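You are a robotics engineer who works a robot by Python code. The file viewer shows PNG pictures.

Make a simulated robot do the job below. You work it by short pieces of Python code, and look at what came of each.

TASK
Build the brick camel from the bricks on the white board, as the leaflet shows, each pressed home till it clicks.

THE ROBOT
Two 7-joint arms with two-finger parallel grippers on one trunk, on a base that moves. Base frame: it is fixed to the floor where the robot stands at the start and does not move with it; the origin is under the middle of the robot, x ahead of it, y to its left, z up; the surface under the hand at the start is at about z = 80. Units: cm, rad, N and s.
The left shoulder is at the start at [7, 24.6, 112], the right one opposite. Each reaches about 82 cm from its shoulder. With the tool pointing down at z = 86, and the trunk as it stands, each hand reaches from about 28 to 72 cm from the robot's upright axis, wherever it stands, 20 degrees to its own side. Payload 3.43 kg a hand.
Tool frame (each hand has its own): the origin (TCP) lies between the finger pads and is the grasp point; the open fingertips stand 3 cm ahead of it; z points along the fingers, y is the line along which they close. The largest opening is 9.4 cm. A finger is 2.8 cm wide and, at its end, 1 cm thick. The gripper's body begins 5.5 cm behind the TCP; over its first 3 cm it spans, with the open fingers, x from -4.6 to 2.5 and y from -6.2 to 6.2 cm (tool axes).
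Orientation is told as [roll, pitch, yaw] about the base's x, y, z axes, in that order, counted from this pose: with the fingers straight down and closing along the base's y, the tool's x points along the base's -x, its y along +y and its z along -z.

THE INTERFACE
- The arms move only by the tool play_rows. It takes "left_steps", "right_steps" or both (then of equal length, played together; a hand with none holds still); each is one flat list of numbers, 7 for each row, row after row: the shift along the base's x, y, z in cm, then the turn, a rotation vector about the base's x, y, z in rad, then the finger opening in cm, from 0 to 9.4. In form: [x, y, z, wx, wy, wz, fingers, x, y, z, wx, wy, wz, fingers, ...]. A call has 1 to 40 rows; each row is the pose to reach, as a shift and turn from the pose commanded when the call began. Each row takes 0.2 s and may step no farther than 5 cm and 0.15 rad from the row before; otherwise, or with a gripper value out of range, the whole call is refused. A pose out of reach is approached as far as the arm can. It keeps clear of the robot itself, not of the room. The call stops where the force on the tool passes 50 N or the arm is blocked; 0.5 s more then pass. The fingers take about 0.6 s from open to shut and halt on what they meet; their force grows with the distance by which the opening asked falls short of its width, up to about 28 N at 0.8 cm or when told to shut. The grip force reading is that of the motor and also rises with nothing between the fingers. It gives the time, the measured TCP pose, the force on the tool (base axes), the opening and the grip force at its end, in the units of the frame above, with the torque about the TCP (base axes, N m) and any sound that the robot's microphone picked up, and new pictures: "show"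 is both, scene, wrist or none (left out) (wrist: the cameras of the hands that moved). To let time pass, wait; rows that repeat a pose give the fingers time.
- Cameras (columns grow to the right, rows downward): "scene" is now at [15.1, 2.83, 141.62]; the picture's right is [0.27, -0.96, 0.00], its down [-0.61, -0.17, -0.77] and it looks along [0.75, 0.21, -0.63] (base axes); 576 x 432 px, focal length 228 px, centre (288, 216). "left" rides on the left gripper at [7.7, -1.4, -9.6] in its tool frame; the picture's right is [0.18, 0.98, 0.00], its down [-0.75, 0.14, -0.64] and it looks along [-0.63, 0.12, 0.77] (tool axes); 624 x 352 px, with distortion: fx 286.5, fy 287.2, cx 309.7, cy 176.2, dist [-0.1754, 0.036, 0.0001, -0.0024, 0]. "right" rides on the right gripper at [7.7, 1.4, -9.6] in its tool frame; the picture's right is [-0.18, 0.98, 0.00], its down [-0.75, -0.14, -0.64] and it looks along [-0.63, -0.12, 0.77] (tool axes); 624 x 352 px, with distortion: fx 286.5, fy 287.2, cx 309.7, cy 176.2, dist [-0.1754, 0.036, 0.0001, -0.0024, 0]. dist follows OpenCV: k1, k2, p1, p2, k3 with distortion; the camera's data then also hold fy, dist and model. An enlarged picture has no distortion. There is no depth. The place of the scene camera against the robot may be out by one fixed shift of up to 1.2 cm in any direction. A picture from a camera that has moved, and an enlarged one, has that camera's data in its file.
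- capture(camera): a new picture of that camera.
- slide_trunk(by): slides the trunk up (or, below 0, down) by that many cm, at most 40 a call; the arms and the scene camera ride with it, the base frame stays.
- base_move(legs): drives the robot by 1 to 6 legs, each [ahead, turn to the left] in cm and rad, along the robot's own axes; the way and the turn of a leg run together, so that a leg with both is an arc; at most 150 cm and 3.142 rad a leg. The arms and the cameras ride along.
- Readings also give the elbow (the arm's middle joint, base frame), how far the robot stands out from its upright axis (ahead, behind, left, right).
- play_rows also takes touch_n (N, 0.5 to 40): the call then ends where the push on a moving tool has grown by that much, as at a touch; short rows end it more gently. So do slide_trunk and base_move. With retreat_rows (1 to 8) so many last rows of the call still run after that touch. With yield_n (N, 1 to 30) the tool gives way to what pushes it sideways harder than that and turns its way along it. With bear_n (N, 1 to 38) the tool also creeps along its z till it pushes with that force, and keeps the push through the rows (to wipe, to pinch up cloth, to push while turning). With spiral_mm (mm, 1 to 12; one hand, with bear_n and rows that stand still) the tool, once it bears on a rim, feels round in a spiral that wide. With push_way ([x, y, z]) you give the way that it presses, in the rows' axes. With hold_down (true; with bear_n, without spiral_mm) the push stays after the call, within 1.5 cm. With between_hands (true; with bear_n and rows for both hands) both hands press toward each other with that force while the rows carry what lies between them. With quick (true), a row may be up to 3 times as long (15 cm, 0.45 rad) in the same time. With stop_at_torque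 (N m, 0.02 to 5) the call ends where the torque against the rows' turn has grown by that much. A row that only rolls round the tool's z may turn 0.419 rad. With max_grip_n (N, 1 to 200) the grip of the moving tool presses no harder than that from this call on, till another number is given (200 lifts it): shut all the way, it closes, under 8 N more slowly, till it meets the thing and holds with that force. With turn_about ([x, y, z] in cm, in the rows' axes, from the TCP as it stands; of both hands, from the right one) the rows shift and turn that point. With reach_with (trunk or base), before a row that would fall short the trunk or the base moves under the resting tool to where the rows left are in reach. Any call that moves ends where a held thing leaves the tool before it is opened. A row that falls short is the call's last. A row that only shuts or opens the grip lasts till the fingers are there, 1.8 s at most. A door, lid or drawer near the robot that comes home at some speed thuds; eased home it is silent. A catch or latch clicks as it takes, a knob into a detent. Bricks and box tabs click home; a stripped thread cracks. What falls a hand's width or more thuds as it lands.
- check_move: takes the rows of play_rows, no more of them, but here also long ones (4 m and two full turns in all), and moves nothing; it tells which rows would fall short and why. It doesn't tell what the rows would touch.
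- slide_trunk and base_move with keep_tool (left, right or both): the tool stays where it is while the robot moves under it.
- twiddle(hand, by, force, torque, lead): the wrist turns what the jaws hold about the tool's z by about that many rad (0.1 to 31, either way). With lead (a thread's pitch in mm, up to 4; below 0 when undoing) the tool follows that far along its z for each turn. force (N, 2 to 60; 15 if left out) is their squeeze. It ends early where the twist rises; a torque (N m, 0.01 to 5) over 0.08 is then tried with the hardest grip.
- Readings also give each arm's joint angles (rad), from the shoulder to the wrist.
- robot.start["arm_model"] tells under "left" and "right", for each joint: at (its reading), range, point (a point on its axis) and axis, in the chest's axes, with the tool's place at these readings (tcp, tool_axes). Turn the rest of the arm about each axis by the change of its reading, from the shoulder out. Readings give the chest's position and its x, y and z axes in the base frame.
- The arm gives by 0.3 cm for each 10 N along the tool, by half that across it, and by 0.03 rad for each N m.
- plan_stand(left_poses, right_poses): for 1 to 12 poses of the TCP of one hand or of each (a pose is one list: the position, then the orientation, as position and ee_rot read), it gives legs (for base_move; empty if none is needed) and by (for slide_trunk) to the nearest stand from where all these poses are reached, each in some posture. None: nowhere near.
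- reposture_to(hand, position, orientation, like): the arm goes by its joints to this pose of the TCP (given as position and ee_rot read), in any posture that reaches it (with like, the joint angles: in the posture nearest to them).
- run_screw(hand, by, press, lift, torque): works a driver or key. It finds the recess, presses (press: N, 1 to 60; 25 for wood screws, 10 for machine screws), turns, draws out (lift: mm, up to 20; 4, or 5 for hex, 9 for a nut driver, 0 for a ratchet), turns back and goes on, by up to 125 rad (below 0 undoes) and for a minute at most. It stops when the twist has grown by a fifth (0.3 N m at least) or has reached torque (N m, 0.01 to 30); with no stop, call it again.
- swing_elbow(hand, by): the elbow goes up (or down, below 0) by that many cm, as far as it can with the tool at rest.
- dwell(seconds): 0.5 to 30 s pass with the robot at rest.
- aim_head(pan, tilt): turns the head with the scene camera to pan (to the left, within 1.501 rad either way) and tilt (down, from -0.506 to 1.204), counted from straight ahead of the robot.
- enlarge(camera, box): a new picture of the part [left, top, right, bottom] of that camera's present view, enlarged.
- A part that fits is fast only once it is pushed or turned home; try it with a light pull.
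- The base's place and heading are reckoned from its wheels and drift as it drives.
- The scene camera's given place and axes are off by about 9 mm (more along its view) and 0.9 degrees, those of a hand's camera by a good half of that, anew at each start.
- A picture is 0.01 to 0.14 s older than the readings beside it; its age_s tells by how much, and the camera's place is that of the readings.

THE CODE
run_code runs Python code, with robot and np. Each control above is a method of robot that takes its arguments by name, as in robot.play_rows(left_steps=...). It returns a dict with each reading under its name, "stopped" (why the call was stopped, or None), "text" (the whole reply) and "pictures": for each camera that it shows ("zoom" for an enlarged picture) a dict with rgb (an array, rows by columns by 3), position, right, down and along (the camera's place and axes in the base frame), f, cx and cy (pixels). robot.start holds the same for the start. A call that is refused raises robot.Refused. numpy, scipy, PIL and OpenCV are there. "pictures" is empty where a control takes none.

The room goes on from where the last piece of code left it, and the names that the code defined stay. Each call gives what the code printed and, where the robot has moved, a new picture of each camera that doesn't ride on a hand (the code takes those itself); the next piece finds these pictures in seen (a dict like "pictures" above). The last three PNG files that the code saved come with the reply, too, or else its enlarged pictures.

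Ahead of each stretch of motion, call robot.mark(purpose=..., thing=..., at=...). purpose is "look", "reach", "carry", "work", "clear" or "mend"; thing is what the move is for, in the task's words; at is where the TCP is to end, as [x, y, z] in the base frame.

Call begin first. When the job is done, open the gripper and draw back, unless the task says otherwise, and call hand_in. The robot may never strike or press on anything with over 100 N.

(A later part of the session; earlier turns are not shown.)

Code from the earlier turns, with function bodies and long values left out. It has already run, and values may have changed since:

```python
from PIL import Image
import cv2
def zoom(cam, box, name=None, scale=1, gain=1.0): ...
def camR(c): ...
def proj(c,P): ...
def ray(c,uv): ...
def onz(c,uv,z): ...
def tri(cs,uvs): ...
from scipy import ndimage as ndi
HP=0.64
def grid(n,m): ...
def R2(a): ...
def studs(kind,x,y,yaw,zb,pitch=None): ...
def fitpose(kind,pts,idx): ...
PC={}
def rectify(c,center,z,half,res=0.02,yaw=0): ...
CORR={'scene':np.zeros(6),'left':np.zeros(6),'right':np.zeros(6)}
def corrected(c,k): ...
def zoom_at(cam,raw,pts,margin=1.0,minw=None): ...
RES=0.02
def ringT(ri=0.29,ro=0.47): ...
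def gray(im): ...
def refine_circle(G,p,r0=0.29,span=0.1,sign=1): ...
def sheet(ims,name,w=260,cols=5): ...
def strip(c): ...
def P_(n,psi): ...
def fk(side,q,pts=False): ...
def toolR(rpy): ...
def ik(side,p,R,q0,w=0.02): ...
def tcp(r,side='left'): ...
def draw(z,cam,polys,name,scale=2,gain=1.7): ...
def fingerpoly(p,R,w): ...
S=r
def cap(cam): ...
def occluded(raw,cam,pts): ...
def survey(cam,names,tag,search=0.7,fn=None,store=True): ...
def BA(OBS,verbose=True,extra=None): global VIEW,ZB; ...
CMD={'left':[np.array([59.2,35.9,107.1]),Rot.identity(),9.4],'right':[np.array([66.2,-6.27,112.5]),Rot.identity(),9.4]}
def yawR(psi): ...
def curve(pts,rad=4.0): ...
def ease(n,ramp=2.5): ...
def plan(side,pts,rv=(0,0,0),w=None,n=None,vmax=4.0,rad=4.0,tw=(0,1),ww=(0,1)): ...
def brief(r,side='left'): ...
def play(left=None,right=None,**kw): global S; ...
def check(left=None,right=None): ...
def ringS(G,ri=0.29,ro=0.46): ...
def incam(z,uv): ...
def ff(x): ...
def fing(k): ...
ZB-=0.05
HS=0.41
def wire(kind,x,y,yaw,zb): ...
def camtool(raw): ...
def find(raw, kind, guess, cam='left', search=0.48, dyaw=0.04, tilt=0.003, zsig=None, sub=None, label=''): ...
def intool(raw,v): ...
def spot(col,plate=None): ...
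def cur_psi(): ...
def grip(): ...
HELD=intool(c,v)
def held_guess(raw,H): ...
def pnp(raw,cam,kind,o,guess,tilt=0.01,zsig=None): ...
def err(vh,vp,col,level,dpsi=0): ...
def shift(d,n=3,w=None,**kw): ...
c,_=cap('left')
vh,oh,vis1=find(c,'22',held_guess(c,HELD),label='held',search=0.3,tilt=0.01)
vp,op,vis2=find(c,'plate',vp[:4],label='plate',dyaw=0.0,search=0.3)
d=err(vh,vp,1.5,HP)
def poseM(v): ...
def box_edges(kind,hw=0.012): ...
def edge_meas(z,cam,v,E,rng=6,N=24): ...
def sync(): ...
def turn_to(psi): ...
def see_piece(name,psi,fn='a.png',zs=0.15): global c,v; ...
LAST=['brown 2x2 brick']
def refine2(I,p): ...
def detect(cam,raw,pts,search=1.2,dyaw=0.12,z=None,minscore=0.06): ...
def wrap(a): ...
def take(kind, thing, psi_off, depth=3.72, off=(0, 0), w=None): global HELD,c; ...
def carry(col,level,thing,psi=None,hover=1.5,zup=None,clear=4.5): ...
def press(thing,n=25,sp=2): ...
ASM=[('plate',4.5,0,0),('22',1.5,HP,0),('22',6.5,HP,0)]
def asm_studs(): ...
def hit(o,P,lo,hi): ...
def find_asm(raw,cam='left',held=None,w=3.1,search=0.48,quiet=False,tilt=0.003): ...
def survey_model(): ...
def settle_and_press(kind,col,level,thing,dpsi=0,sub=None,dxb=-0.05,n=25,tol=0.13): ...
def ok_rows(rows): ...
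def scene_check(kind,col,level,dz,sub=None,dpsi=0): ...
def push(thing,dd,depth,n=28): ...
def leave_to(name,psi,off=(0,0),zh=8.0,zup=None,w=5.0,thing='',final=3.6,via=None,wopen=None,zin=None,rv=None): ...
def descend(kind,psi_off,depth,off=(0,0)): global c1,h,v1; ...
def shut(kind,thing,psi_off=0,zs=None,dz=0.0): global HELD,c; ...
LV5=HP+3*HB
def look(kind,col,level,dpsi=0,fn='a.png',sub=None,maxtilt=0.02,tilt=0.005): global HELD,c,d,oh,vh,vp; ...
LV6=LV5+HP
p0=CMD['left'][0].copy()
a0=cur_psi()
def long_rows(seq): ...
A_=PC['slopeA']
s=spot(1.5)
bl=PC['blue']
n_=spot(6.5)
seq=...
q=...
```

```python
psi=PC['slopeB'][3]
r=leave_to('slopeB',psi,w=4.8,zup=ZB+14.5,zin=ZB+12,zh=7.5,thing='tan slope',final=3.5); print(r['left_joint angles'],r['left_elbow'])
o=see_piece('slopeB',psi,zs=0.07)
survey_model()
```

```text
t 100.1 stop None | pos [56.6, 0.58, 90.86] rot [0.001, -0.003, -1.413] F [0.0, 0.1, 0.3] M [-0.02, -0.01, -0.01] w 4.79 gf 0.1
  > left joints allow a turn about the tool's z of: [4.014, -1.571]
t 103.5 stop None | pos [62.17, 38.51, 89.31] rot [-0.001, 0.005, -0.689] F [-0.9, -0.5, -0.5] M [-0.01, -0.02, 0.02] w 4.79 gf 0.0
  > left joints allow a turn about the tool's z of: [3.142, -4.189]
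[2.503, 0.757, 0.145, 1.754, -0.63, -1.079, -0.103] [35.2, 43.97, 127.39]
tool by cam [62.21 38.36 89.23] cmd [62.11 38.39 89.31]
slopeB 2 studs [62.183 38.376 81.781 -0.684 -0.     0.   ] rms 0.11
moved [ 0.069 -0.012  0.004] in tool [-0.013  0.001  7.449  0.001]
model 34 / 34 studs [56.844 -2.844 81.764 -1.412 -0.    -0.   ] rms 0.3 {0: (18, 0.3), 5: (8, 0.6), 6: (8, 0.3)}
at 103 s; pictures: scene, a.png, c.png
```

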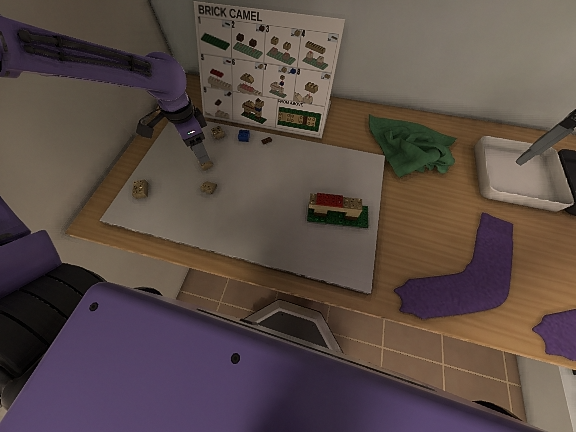

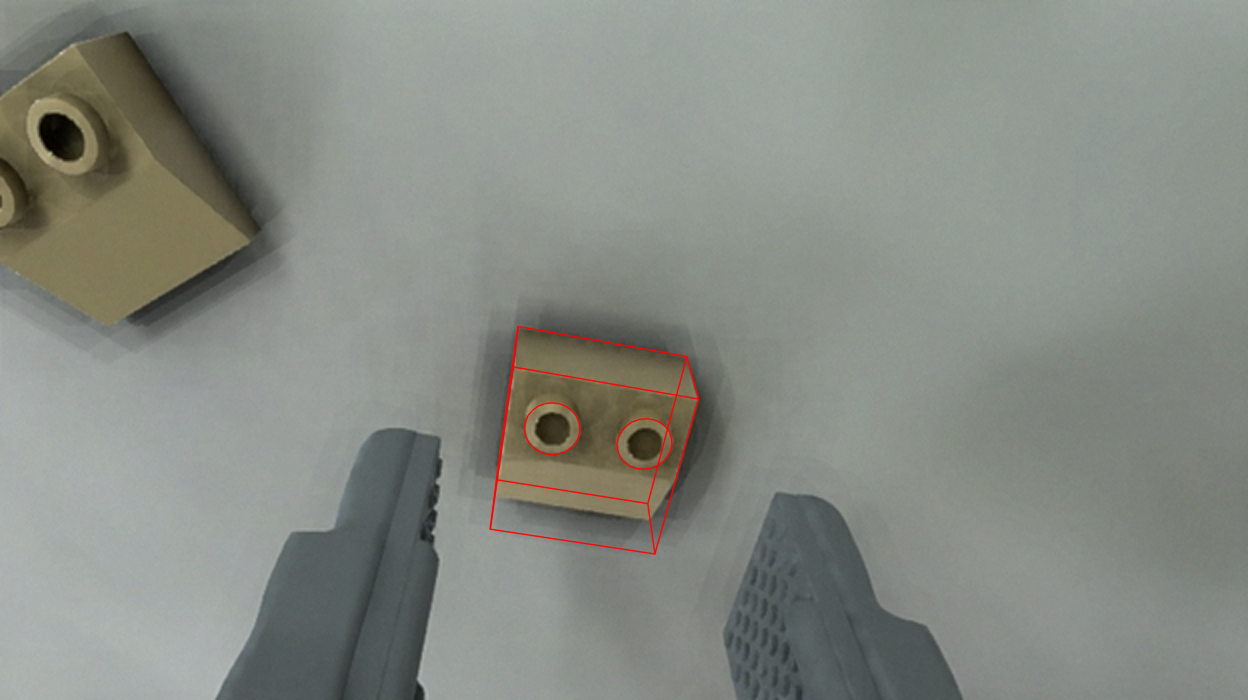

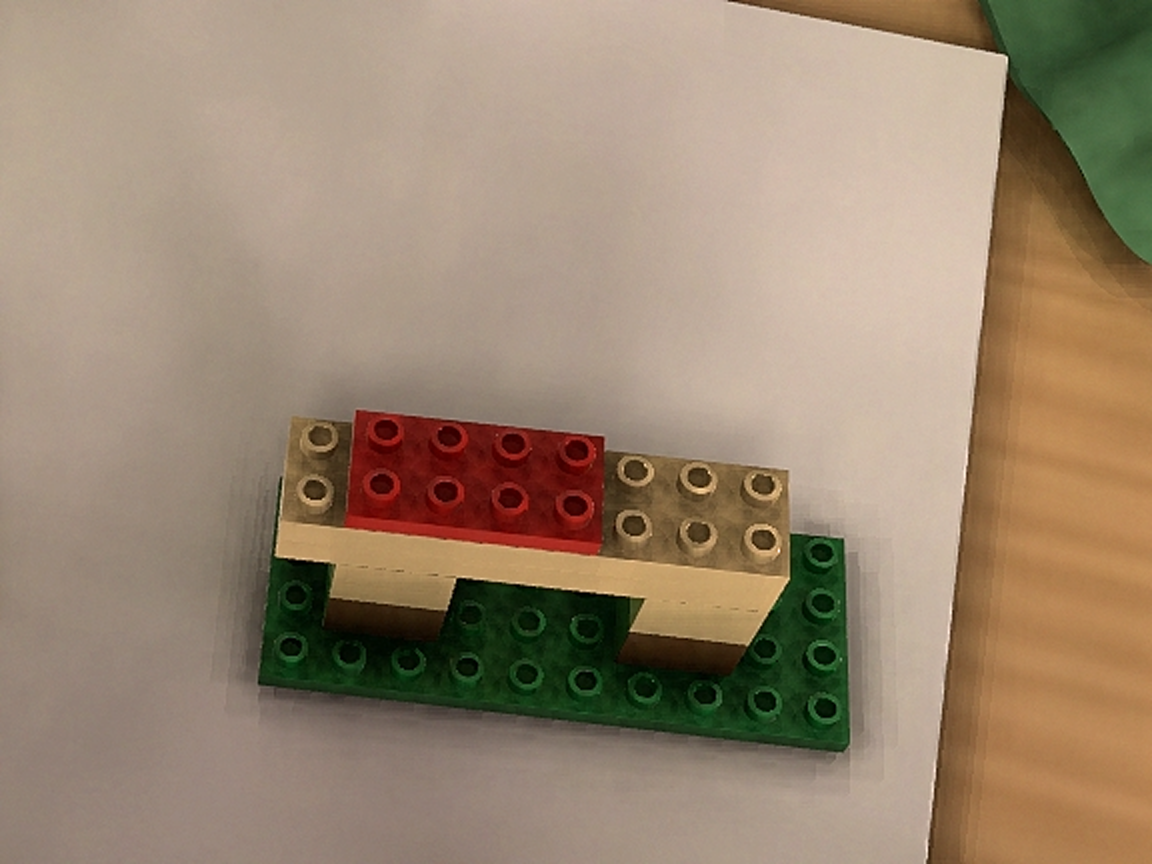

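```python
descend('slope',0,3.45)
assert abs(h[0])<0.35 and abs(h[1])<0.4 and abs(h[2]-3.45)<0.25
shut('slope','tan slope',zs=0.15)
print('before',h.round(3),'after',HELD.round(3))
```

```text
t 104.7 stop None | pos [62.24, 38.5, 85.3] rot [-0.001, 0.005, -0.689] F [-0.1, -0.9, -1.0] M [-0.01, 0.0, 0.0] w 4.79 gf 0.2
  > left joints allow a turn about the tool's z of: [3.142, -4.363]
before grip 2 studs [62.246 38.584 81.757 -0.686 -0.     0.   ] rms 0.03
in tool [ 0.053 -0.046  3.506  0.001]
t 105.6 stop None | pos [62.22, 38.49, 85.26] rot [-0.001, 0.005, -0.689] F [0.3, -0.2, -0.4] M [0.01, 0.0, 0.0] w 3.05 gf 27.9
  > left joints allow a turn about the tool's z of: [3.142, -4.363]
gripped only 1
before [ 0.053 -0.046  3.506  0.001] after [ 0.053 -0.03   3.506  0.001]
at 106 s; pictures: scene, a.png
```

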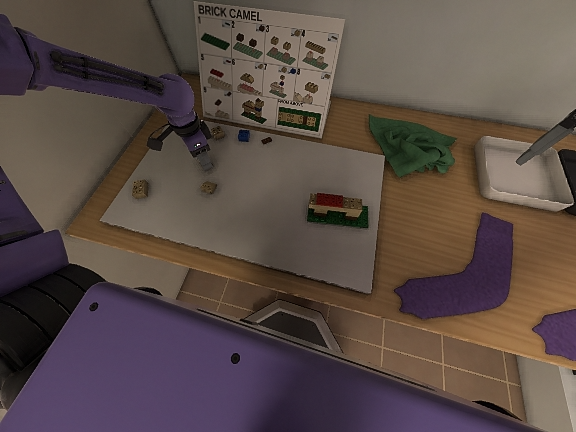

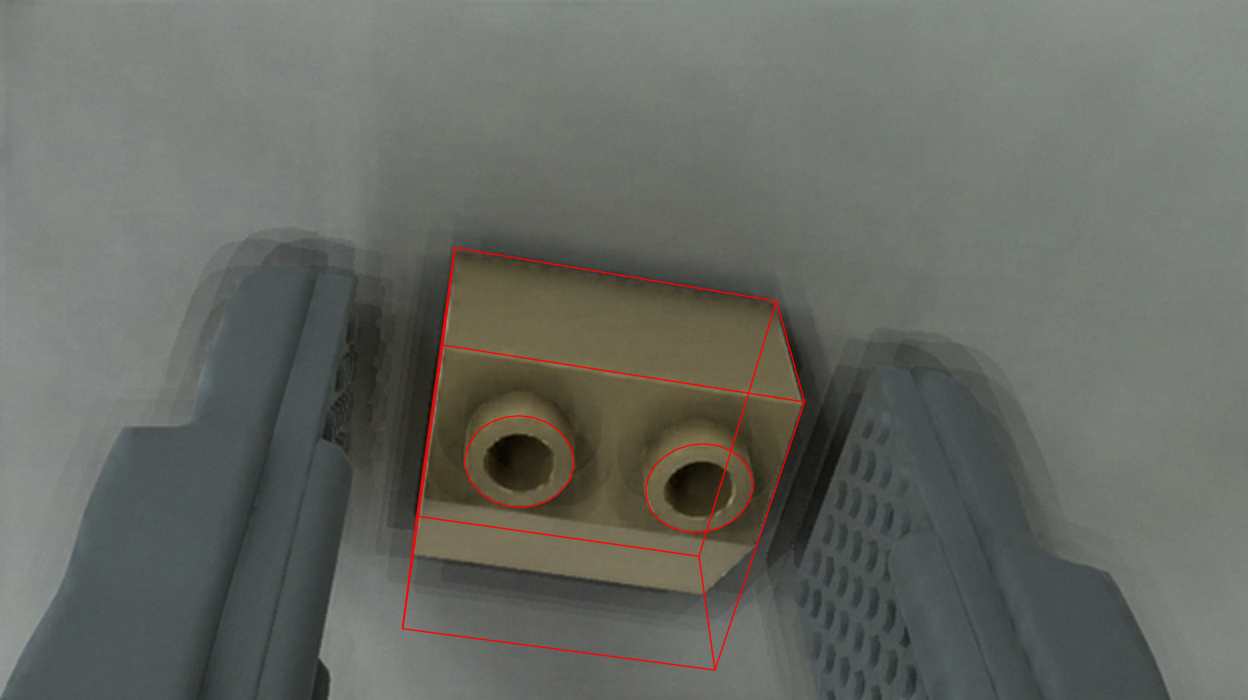

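```python
def ring_hough(im,p,span=0.14):
    I=im.astype(np.float32); L=np.log(I+6); m=L.mean(2,keepdims=True); F=np.concatenate([m,3*(L-m)],2)
    gx=np.stack([ndi.gaussian_filter(F[...,k],0.8,order=(0,1)) for k in range(4)],-1); gy=np.stack([ndi.gaussian_filter(F[...,k],0.8,order=(1,0)) for k in range(4)],-1)
    th=np.linspace(0,2*np.pi,72,endpoint=False); D=np.c_[np.cos(th),np.sin(th)]
    def score(C):
        tot=0
        for r in (0.293,0.465):
            P=C[:,None,:]+D*r/RES; co=[P[...,1],P[...,0]]
            g=np.stack([ndi.map_coordinates(gx[...,k],co,order=1)*D[:,0]+ndi.map_coordinates(gy[...,k],co,order=1)*D[:,1] for k in range(4)],-1)
            tot=tot+np.sqrt(np.linalg.norm(g,axis=-1)).mean(1)
        return tot
    p=np.array(p,float)
    for sp,n in ((span/RES,29),(0.8,17)):
        u=np.linspace(-sp,sp,n); C=p+np.stack(np.meshgrid(u,u),-1).reshape(-1,2); s=score(C); p=C[s.argmax()]
        if n==29: q=s.max()/np.median(s)
    return p,q
def detect_h(raw,pts,span=0.14,cam='left'):
    z=zoom_at(cam,raw,pts,margin=0.9); cc=corrected(z,CORR[cam]); ctr=pts.mean(0); half=np.abs(pts[:,:2]-ctr[:2]).max()+1.0
    im=rectify(cc,ctr,ctr[2],half,RES); mid=(im.shape[0]-1)/2; vis=cv2.resize(np.clip(im*1.7,0,255).astype(np.uint8),None,fx=3,fy=3,interpolation=cv2.INTER_CUBIC); out=[]
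    for i,P in enumerate(pts):
        p,qq=ring_hough(im,[mid-(P[1]-ctr[1])/RES,mid-(P[0]-ctr[0])/RES],span)
        for r in (0.293,0.465): cv2.circle(vis,(int((p[0]*3+1)*16),int((p[1]*3+1)*16)),int(r/RES*48),(0,255,255),1,cv2.LINE_AA,4)
        Pw=np.array([ctr[0]-(p[1]-mid)*RES,ctr[1]-(p[0]-mid)*RES,ctr[2]]); q=(Pw-cc['position'])@camR(cc).T
        out.append((i,q[:2]/q[2],Pw,qq))
    return out,vis
def find_h(raw,kind,g,zsig=None,tilt=0.005,label=''):
    o,vis=detect_h(raw,studs(kind,g[0],g[1],g[3],g[2])); v_,e=pnp(raw,'left',kind,o,np.array(g[:4]),tilt,zsig)
    print(label,'quality',[round(q[3],2) for q in o],v_.round(3),'rms',round(e,2),'in tool',intool(raw,v_).round(3)); return v_,o,vis
for _ in range(3): v_,o,vis=find_h(c,'slope',held_guess(c,HELD),tilt=0.002)
v_,o,vis=find_h(c,'slope',held_guess(c,HELD),tilt=0.002,zsig=0.01)
Image.fromarray(vis).save('a.png')
z=zoom('left',[240,100,390,185]); draw(z,'left',wire('slope',v_[0],v_[1],v_[3],v_[2]),'b.png');
```

```text
quality [np.float64(1.79), np.float64(1.85)] [62.258 38.587 81.794 -0.688  0.    -0.   ] rms 0.0 in tool [ 0.037 -0.025  3.418  0.   ]
 quality [np.float64(1.79), np.float64(1.86)] [62.262 38.585 81.786 -0.687  0.    -0.   ] rms 0.0 in tool [ 0.033 -0.023  3.426  0.001]
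 quality [np.float64(1.8), np.float64(1.86)] [62.258 38.587 81.794 -0.688  0.    -0.   ] rms 0.0 in tool [ 0.037 -0.025  3.418  0.   ]
 quality [np.float64(1.78), np.float64(1.86)] [62.306 38.566 81.715 -0.687  0.001 -0.   ] rms 1.76 in tool [-0.014 -0.01   3.496  0.001]
at 106 s; pictures: a.png, b.png
```

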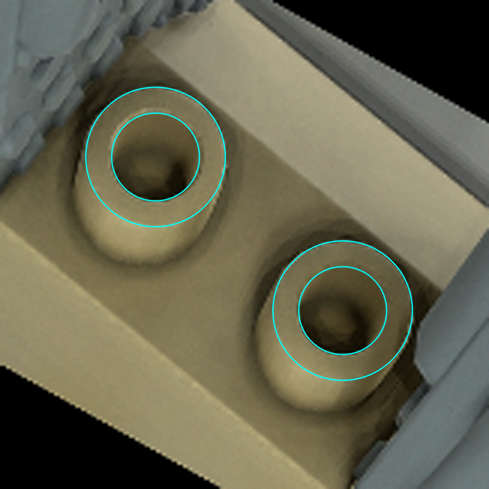

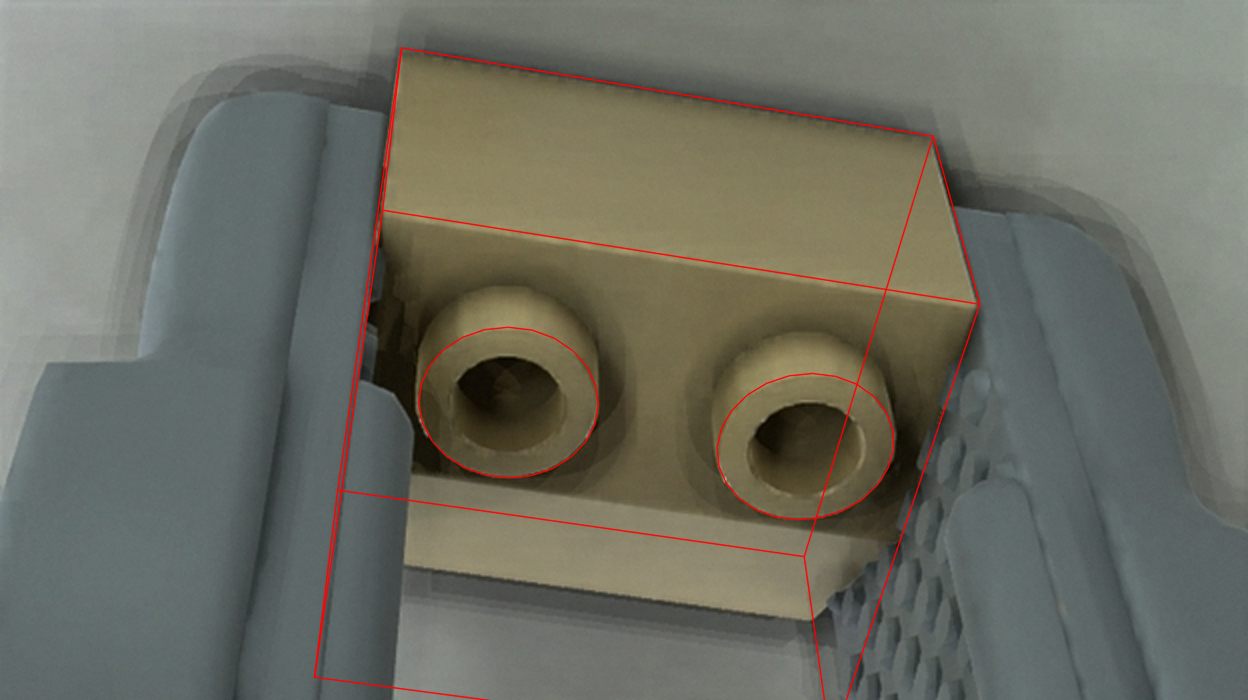

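```python
HELD=np.array([0.04,-0.028,3.41,0.0])
def look2(kind,col,level,dpsi=0,fn='a.png',own=0.5):
    global c,vh,vp,d
    c,_=cap('left'); print('tool by cam',camtool(c)[0].round(2),'cmd',CMD['left'][0].round(2))
    g=held_guess(c,HELD); vh,oh,vis1=find_h(c,kind,g,zsig=0.04,tilt=0.003,label='held'); print('was',HELD.round(3))
    vp,V=find_asm(c,held=kind)
    t=poseM(vp)@[(col-4.5)*1.6,0,level]+vp[:3]
    d1=np.r_[t-vh[:3],wrap(vp[3]+dpsi-vh[3])]; d0=np.r_[t-g[:3],wrap(vp[3]+dpsi-g[3])]
    d=own*d1+(1-own)*d0; print('to seat: now',d1.round(3),'by grip',d0.round(3))
    z=zoom('left',[150,10,490,202])
    draw(z,'left',wire(kind,vh[0],vh[1],vh[3],vh[2])+wire('plate',vp[0],vp[1],vp[3],vp[2])[:6],fn); sheet([vis1]+V[-3:],'b.png',320,4)
rows=carry(3.5,LV6,'tan slope',hover=1.3,clear=4.5); ok_rows(rows)
r=play(rows)
look2('slope',3.5,LV6)
```

```text
t 109.5 stop None | pos [56.49, -0.94, 93.47] rot [0.0, 0.004, -1.408] F [-1.3, 0.3, 0.1] M [0.0, -0.03, 0.01] w 3.05 gf 27.8
  > left joints allow a turn about the tool's z of: [4.014, -1.571]
tool by cam [56.41 -1.14 93.48] cmd [56.69 -1.18 93.56]
held quality [np.float64(1.64), np.float64(1.68)] [56.375 -1.085 90.072 -1.409 -0.     0.   ] rms 0.01 in tool [ 0.047 -0.035  3.412 -0.001]
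was [ 0.04  -0.028  3.41   0.   ]
model 11 / 12 studs [56.868 -2.752 81.863 -1.412 -0.002  0.001] rms 0.87 {0: (4, 1.0), 5: (3, 1.5), 6: (4, 1.0)}
to seat: now [ 0.247 -0.072 -1.172 -0.003] by grip [ 0.239 -0.066 -1.174 -0.004]
at 109 s; pictures: scene, a.png, b.png
```

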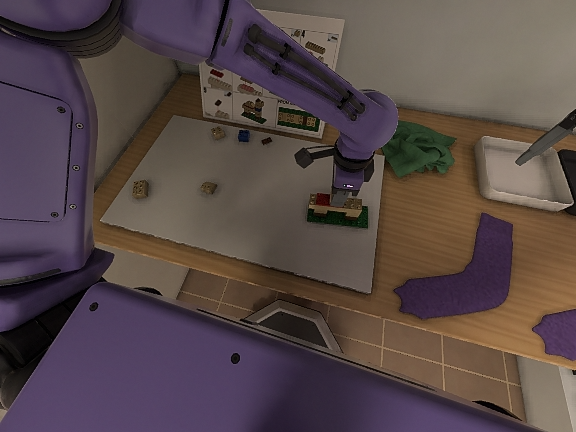

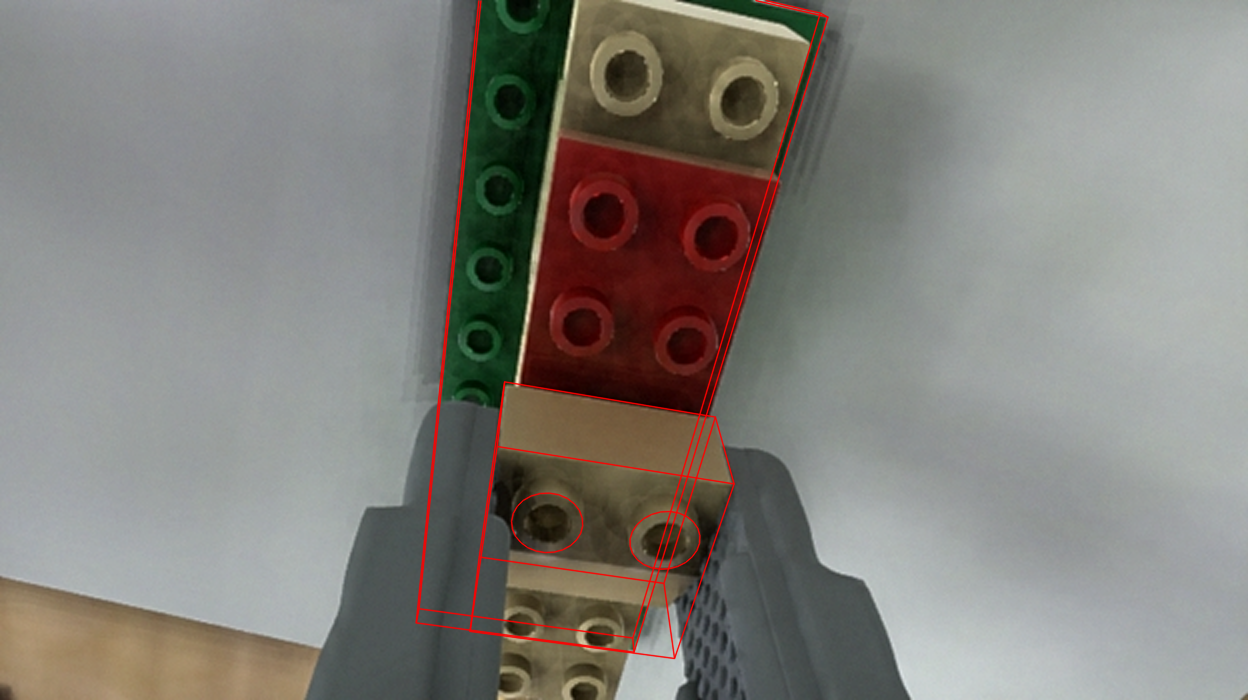

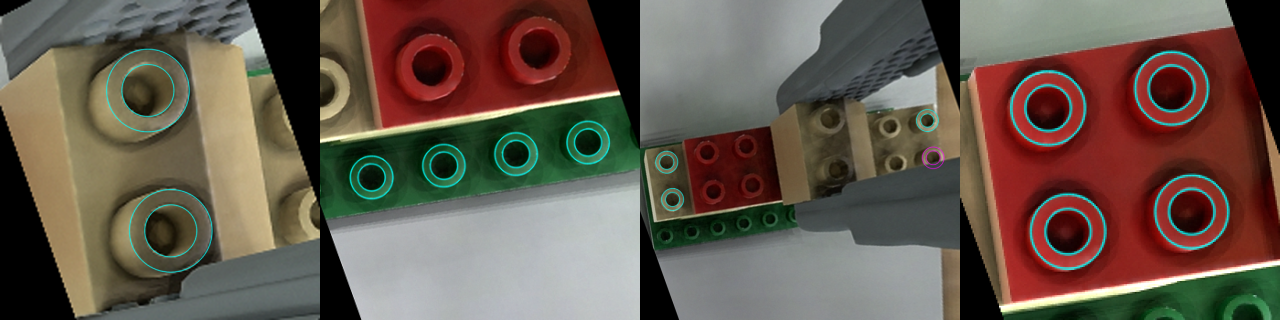

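```python
def seat(kind,col,level,thing,dpsi=0,dxb=-0.03,tol=0.11,own=0.5):
    shift(d+[dxb,0,HS+0.17,0],n=2)
    look2(kind,col,level,dpsi,own=own)
    if np.hypot(d[0],d[1])>tol or abs(d[3])>0.02: print('NOT PRESSED'); return None
    r=push(thing,[d[0]*0.8,d[1]*0.8,d[2],d[3] if abs(d[3])>0.006 else 0],0.95,n=28); look2(kind,col,level,dpsi,own=own); return r
r=seat('slope',3.5,LV6,'tan slope')
```

```text
t 110.1 stop None | pos [56.87, -1.13, 92.97] rot [0.002, 0.004, -1.408] F [0.3, 0.0, 0.6] M [0.02, 0.02, 0.03] w 3.05 gf 28.2
  > left joints allow a turn about the tool's z of: [4.014, -1.571]
tool by cam [56.86 -1.16 92.96] cmd [56.9  -1.25 92.97]
held quality [np.float64(1.63), np.float64(1.7)] [56.825 -1.101 89.548 -1.406 -0.     0.   ] rms 0.0 in tool [ 0.045 -0.033  3.41   0.   ]
was [ 0.04  -0.028  3.41   0.   ]
model 11 / 12 studs [57.025 -2.642 81.84  -1.409 -0.001  0.001] rms 1.01 {0: (4, 1.5), 5: (3, 1.2), 6: (4, 1.0)}
to seat: now [-0.049  0.048 -0.67  -0.003] by grip [-0.055  0.052 -0.67  -0.003]
t 111.5 stop None | pos [56.88, -1.14, 92.23] rot [0.007, 0.005, -1.408] F [-0.1, 4.6, 24.0] M [0.18, 0.17, 0.02] w 3.05 gf 28.7
  > left joints allow a turn about the tool's z of: [4.014, -1.396]
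  > heard: click
tool by cam [56.77 -1.32 92.23] cmd [56.86 -1.21 91.35]
held quality [np.float64(1.64), np.float64(1.69)] [56.742 -1.26  88.825 -1.408  0.    -0.   ] rms 0.06 in tool [ 0.044 -0.037  3.401 -0.   ]
was [ 0.04  -0.028  3.41   0.   ]
model 11 / 12 studs [56.991 -2.838 81.776 -1.409 -0.     0.002] rms 0.97 {0: (4, 1.5), 5: (3, 1.0), 6: (4, 0.8)}
to seat: now [ 0.003  0.004 -0.009 -0.001] by grip [-0.006  0.006  0.    -0.002]
at 112 s; pictures: scene, a.png, b.png
```

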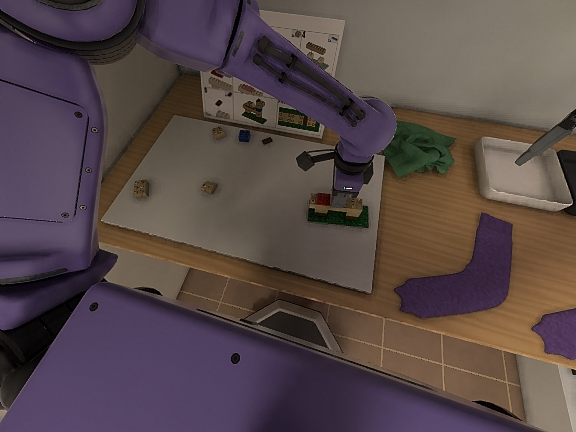

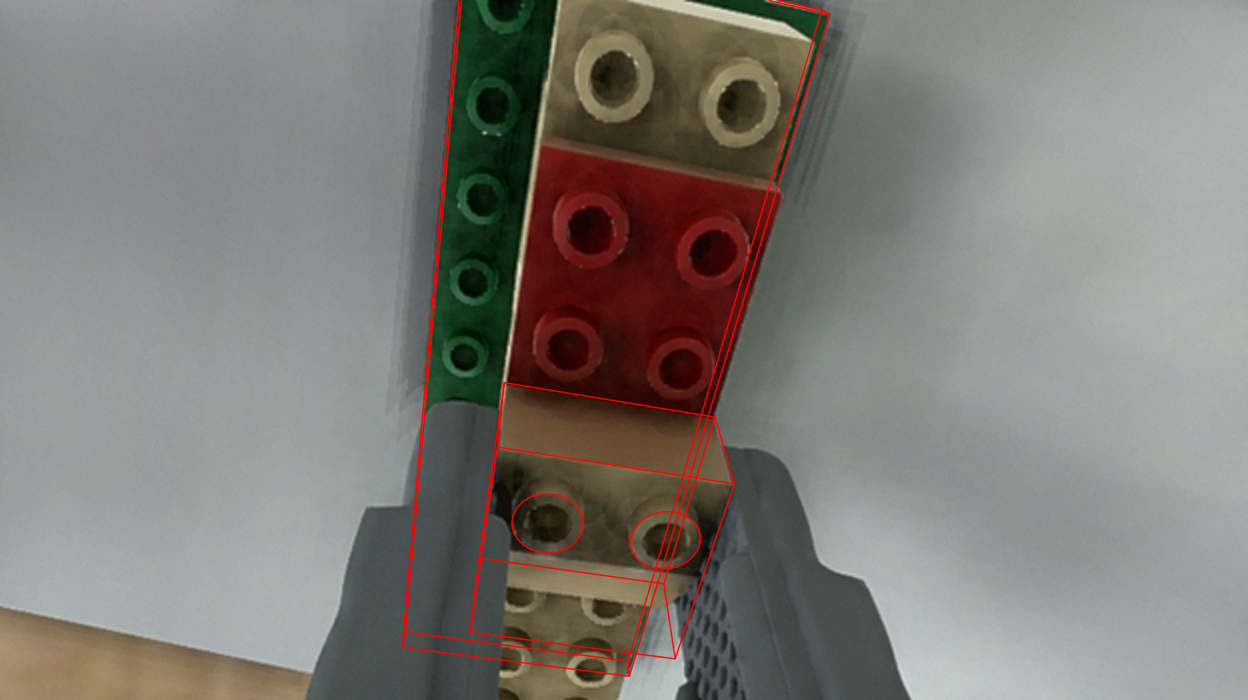

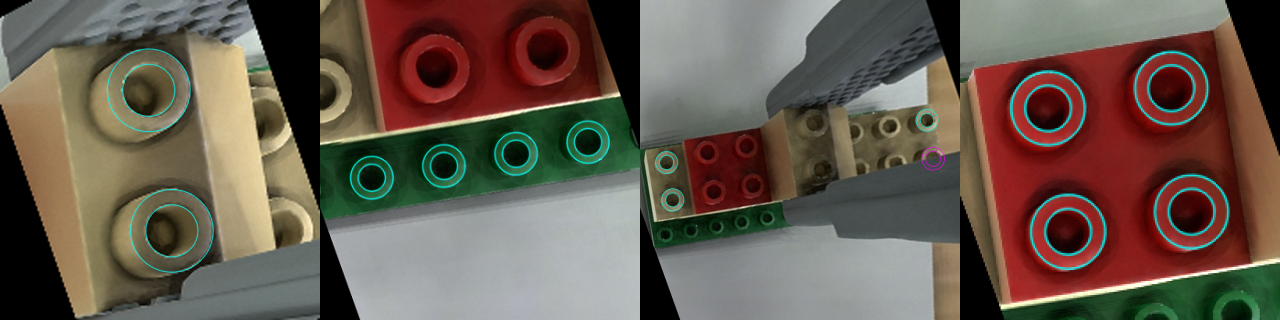

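```python
ASM.append(('slope',3.5,LV6,0))
psi=PC['slopeA'][3]
r=leave_to('slopeA',psi,w=4.8,zup=ZB+16,zin=ZB+12.5,zh=7.5,thing='second tan slope',final=3.45); print(r['left_joint angles'],r['left_elbow'])
o=see_piece('slopeA',psi,zs=0.07)
survey_model()
```

```text
t 112.7 stop None | pos [56.88, -1.43, 92.06] rot [-0.004, 0.001, -1.415] F [1.2, -0.6, 0.4] M [-0.03, -0.02, -0.02] w 4.84 gf 0.1
  > left joints allow a turn about the tool's z of: [4.014, -1.396]
t 116.0 stop None | pos [54.86, 33.58, 89.23] rot [0.004, -0.002, -0.044] F [-0.2, 0.3, 0.1] M [-0.01, -0.03, -0.02] w 4.84 gf 0.0
  > left joints allow a turn about the tool's z of: [4.014, -3.665]
[2.712, 0.487, -0.084, 2.115, -0.522, -0.742, 0.457] [33.44, 38.45, 133.77]
tool by cam [54.8  33.67 89.31] cmd [54.7  33.69 89.31]
slopeA 2 studs [54.753 33.695 81.831 -0.039  0.     0.   ] rms 0.08
moved [0.054 0.003 0.005] in tool [ 0.06  -0.015  7.483  0.002]
model 31 / 31 studs [56.889 -2.864 81.767 -1.41  -0.    -0.   ] rms 0.31 {0: (18, 0.3), 5: (7, 0.5), 6: (4, 0.5), 7: (2, 0.5)}
at 116 s; pictures: scene, a.png, c.png
```

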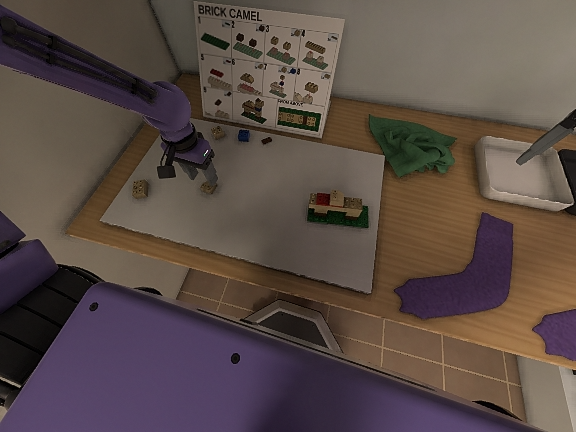

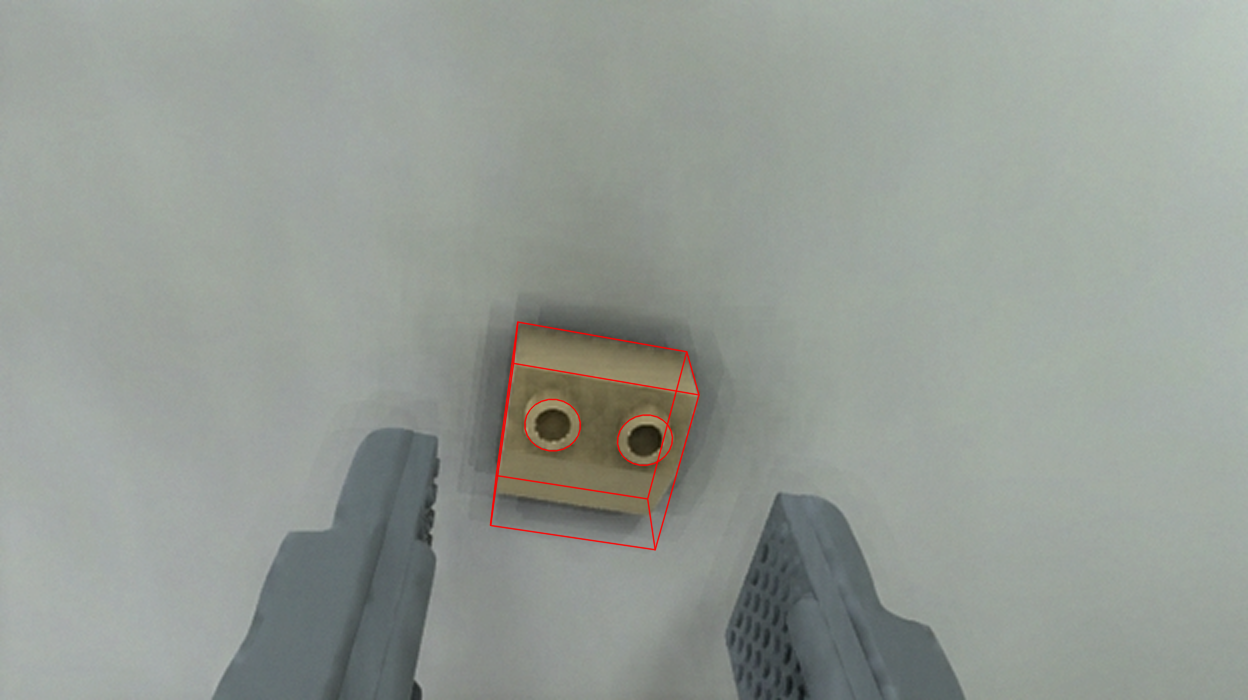

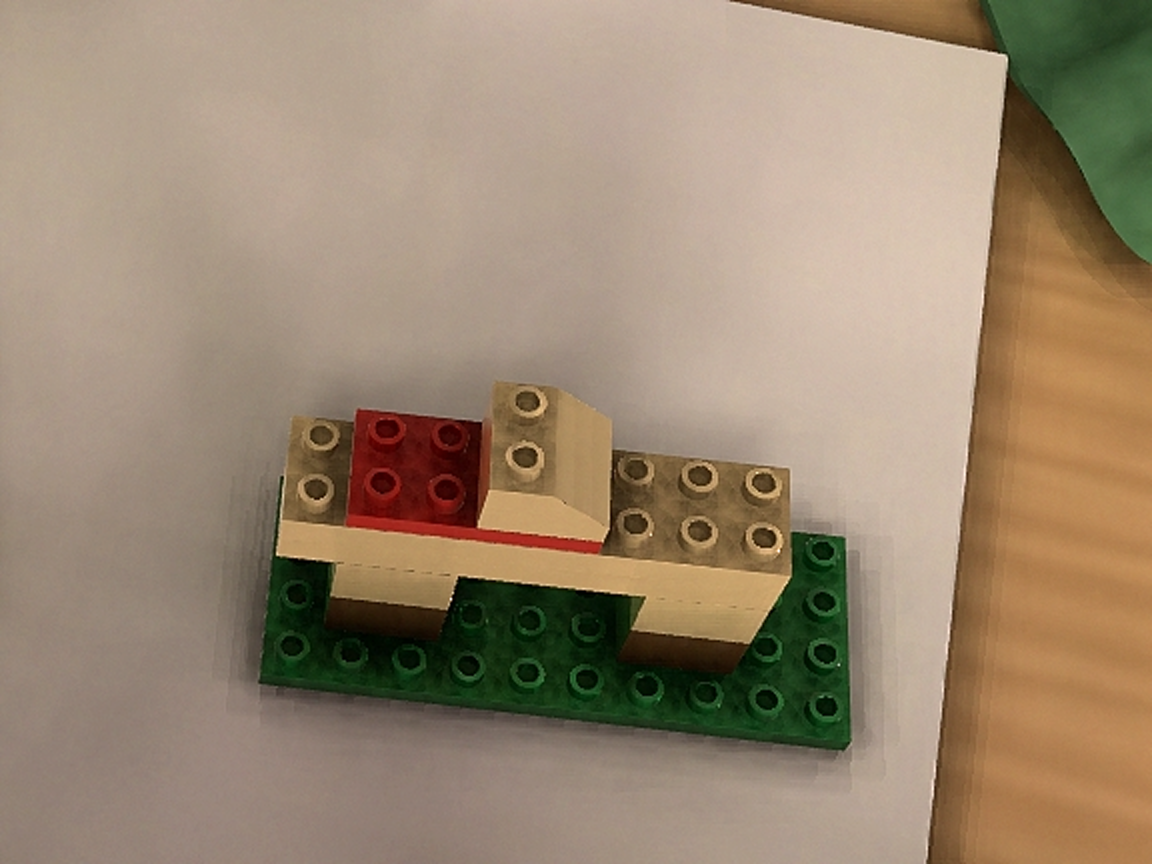

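```python
def shut2(kind,thing,psi_off=0,dz=0.0):
    global HELD,c
    robot.mark(purpose="carry",thing=thing)
    dy=(camtool(c1)[1]@[0,h[1]+0.03,0])*0.7 if abs(h[1]+0.03)>0.1 else np.zeros(3)
    r=play(np.array([[dy[0],dy[1],dz,0,0,0,0.]])); assert 2.8<r['left_gripper_width']<3.3,'grip'
    HELD=h.copy(); HELD[1]=-0.03; HELD[3]=wrap(h[3]-psi_off); HELD[2]+=dz-0.04
    c,_=cap('left')
    for it in range(2):
        v2,o,vis=find_h(c,kind,held_guess(c,HELD),tilt=0.004,zsig=0.2,label='gripped'); HELD=intool(c,v2)
    z=zoom('left',[200,60,440,195]); draw(z,'left',wire(kind,v2[0],v2[1],v2[3],v2[2]),'c.png')
    LAST[0]=thing
def carry(col,level,thing,psi=None,hover=1.3,zup=None,clear=4.5,side=0.0):
    pl=PC['plate'][1:4]; psi=pl[2] if psi is None else psi; p0=CMD['left'][0]
    s=spot(col+side/1.6)+R2(psi)@np.array([HELD[0],-HELD[1]])
    zs=ZB+level+HELD[2]; zup=zup or max(ZB+11,zs+clear)
    pts=[[p0[0],p0[1],zup],[s[0],s[1],zup],[s[0],s[1],zs+hover]]
    L_=curve([p0]+pts)[1][-1]
    rows=plan('left',pts,turn_to(psi),0,tw=(min(0.25,3.5/L_),1-min(0.2,5/L_)))
    robot.mark(purpose="carry",thing=thing,at=[float(s[0]),float(s[1]),float(zs)])
    return rows
descend('slope',0,3.45)
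assert abs(h[0])<0.35 and abs(h[1])<0.4 and abs(h[2]-3.45)<0.25
shut2('slope','second tan slope')
print('before',h.round(3),'after',HELD.round(3))
PSI2=PC['plate'][3]+np.pi
rows=carry(1.5,LV6,'second tan slope',psi=PSI2,hover=1.4,clear=5.5,side=-0.6); ok_rows(rows); print(rows.round(2))
```

```text
t 117.2 stop None | pos [54.51, 33.71, 85.2] rot [0.005, -0.002, -0.046] F [-0.2, 1.1, 1.4] M [-0.02, 0.0, 0.01] w 4.84 gf 0.1
  > left joints allow a turn about the tool's z of: [4.014, -3.84]
before grip 2 studs [54.757 33.663 81.795 -0.043 -0.    -0.   ] rms 0.04
in tool [-0.11  -0.069  3.449  0.003]
t 118.2 stop None | pos [54.55, 33.68, 85.16] rot [0.003, -0.001, -0.039] F [0.2, 0.2, -0.6] M [-0.03, 0.0, -0.02] w 3.04 gf 28.4
  > left joints allow a turn about the tool's z of: [4.014, -3.84]
gripped quality [np.float64(1.82), np.float64(1.94)] [54.706 33.708 81.781 -0.04   0.     0.   ] rms 0.01 in tool [-0.091 -0.028  3.37  -0.001]
gripped quality [np.float64(1.86), np.float64(1.96)] [54.706 33.706 81.781 -0.04   0.     0.   ] rms 0.0 in tool [-0.091 -0.03   3.37  -0.001]
before [-0.11  -0.069  3.449  0.003] after [-0.091 -0.03   3.37  -0.001]
[[  0.     0.     0.54   0.    -0.     0.     0.  ]
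 [  0.     0.     2.16   0.    -0.     0.     0.  ]
 [  0.     0.     4.86   0.    -0.     0.07   0.  ]
 [  0.     0.     7.57   0.    -0.     0.2    0.  ]
 [  0.01  -0.27  10.24   0.    -0.     0.33   0.  ]
 [  0.09  -2.08  12.13   0.    -0.     0.46   0.  ]
 [  0.21  -4.74  12.44   0.    -0.     0.59   0.  ]
 [  0.34  -7.44  12.44   0.    -0.     0.73   0.  ]
 [  0.46 -10.14  12.44   0.    -0.     0.86   0.  ]
 [  0.58 -12.84  12.44   0.    -0.     0.99   0.  ]
 [  0.7  -15.54  12.44   0.    -0.     1.12   0.  ]
 [  0.83 -18.24  12.44   0.    -0.     1.25   0.  ]
 [  0.95 -20.94  12.44   0.    -0.     1.38   0.  ]
 [  1.07 -23.64  12.44   0.    -0.     1.52   0.  ]
 [  1.19 -26.34  12.44   0.    -0.     1.65   0.  ]
 [  1.31 -29.01  12.2    0.    -0.     1.77   0.  ]
 [  1.4  -30.96  10.47   0.    -0.     1.77   0.  ]
 [  1.41 -31.25   8.88   0.    -0.     1.77   0.  ]
 [  1.41 -31.25   8.34   0.    -0.     1.77   0.  ]]
at 118 s; pictures: scene, a.png, c.png
```

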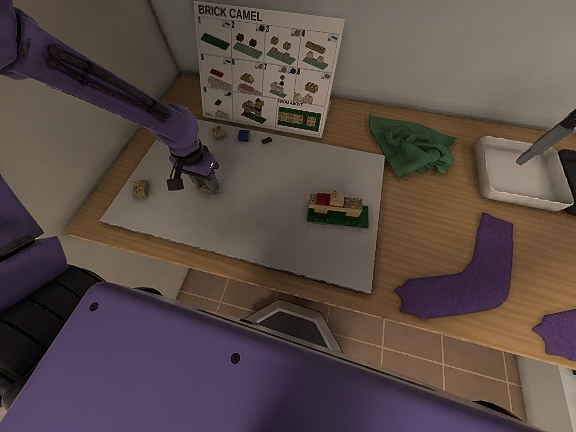

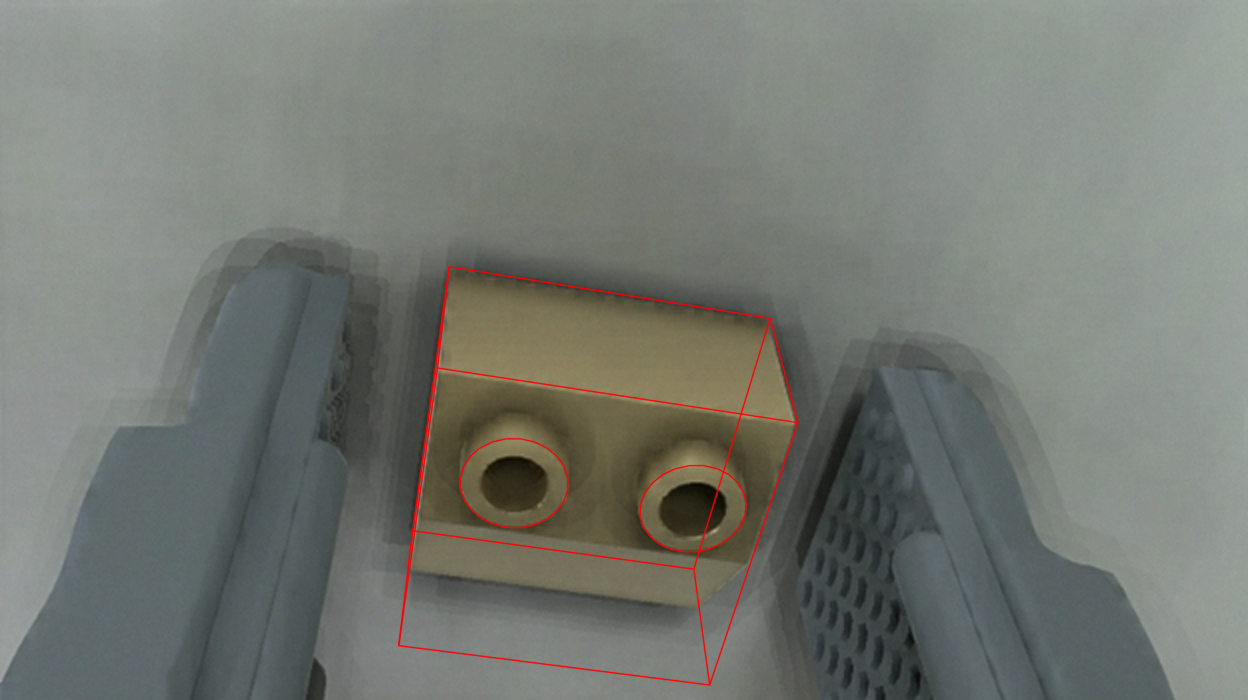

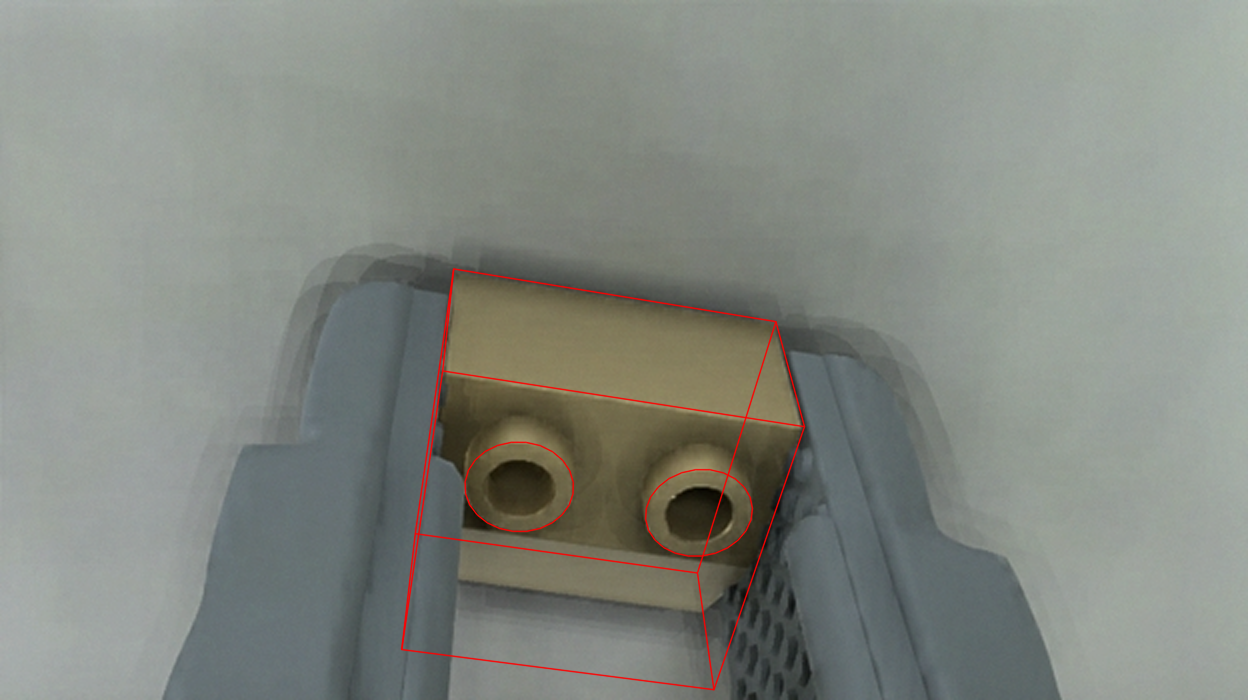

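```python
r=play(rows); print(r['left_joint angles'])
look2('slope',1.5,LV6,dpsi=np.pi)
```

```text
t 122.6 stop None | pos [56.15, 2.46, 93.67] rot [-0.001, 0.002, 1.731] F [0.4, 0.2, 0.4] M [0.01, 0.02, 0.02] w 3.04 gf 28.0
  > left joints allow a turn about the tool's z of: [6.283, -0.175]
[2.662, -0.248, 0.494, 1.862, 0.188, -0.862, 2.531]
tool by cam [55.98  2.55 93.56] cmd [56.07  2.49 93.62]
held quality [np.float64(1.67), np.float64(1.69)] [55.981  2.651 90.195  1.734 -0.     0.   ] rms 0.03 in tool [-0.114 -0.012  3.365  0.003]
was [-0.091 -0.03   3.37  -0.001]
model 4 / 6 studs [57.11  -3.016 81.76  -1.409 -0.     0.   ] rms 0.35 {0: (4, 0.5)}
to seat: now [ 0.356 -0.929 -1.396 -0.001] by grip [ 0.335 -0.91  -1.391  0.003]
at 123 s; pictures: scene, a.png, b.png
```

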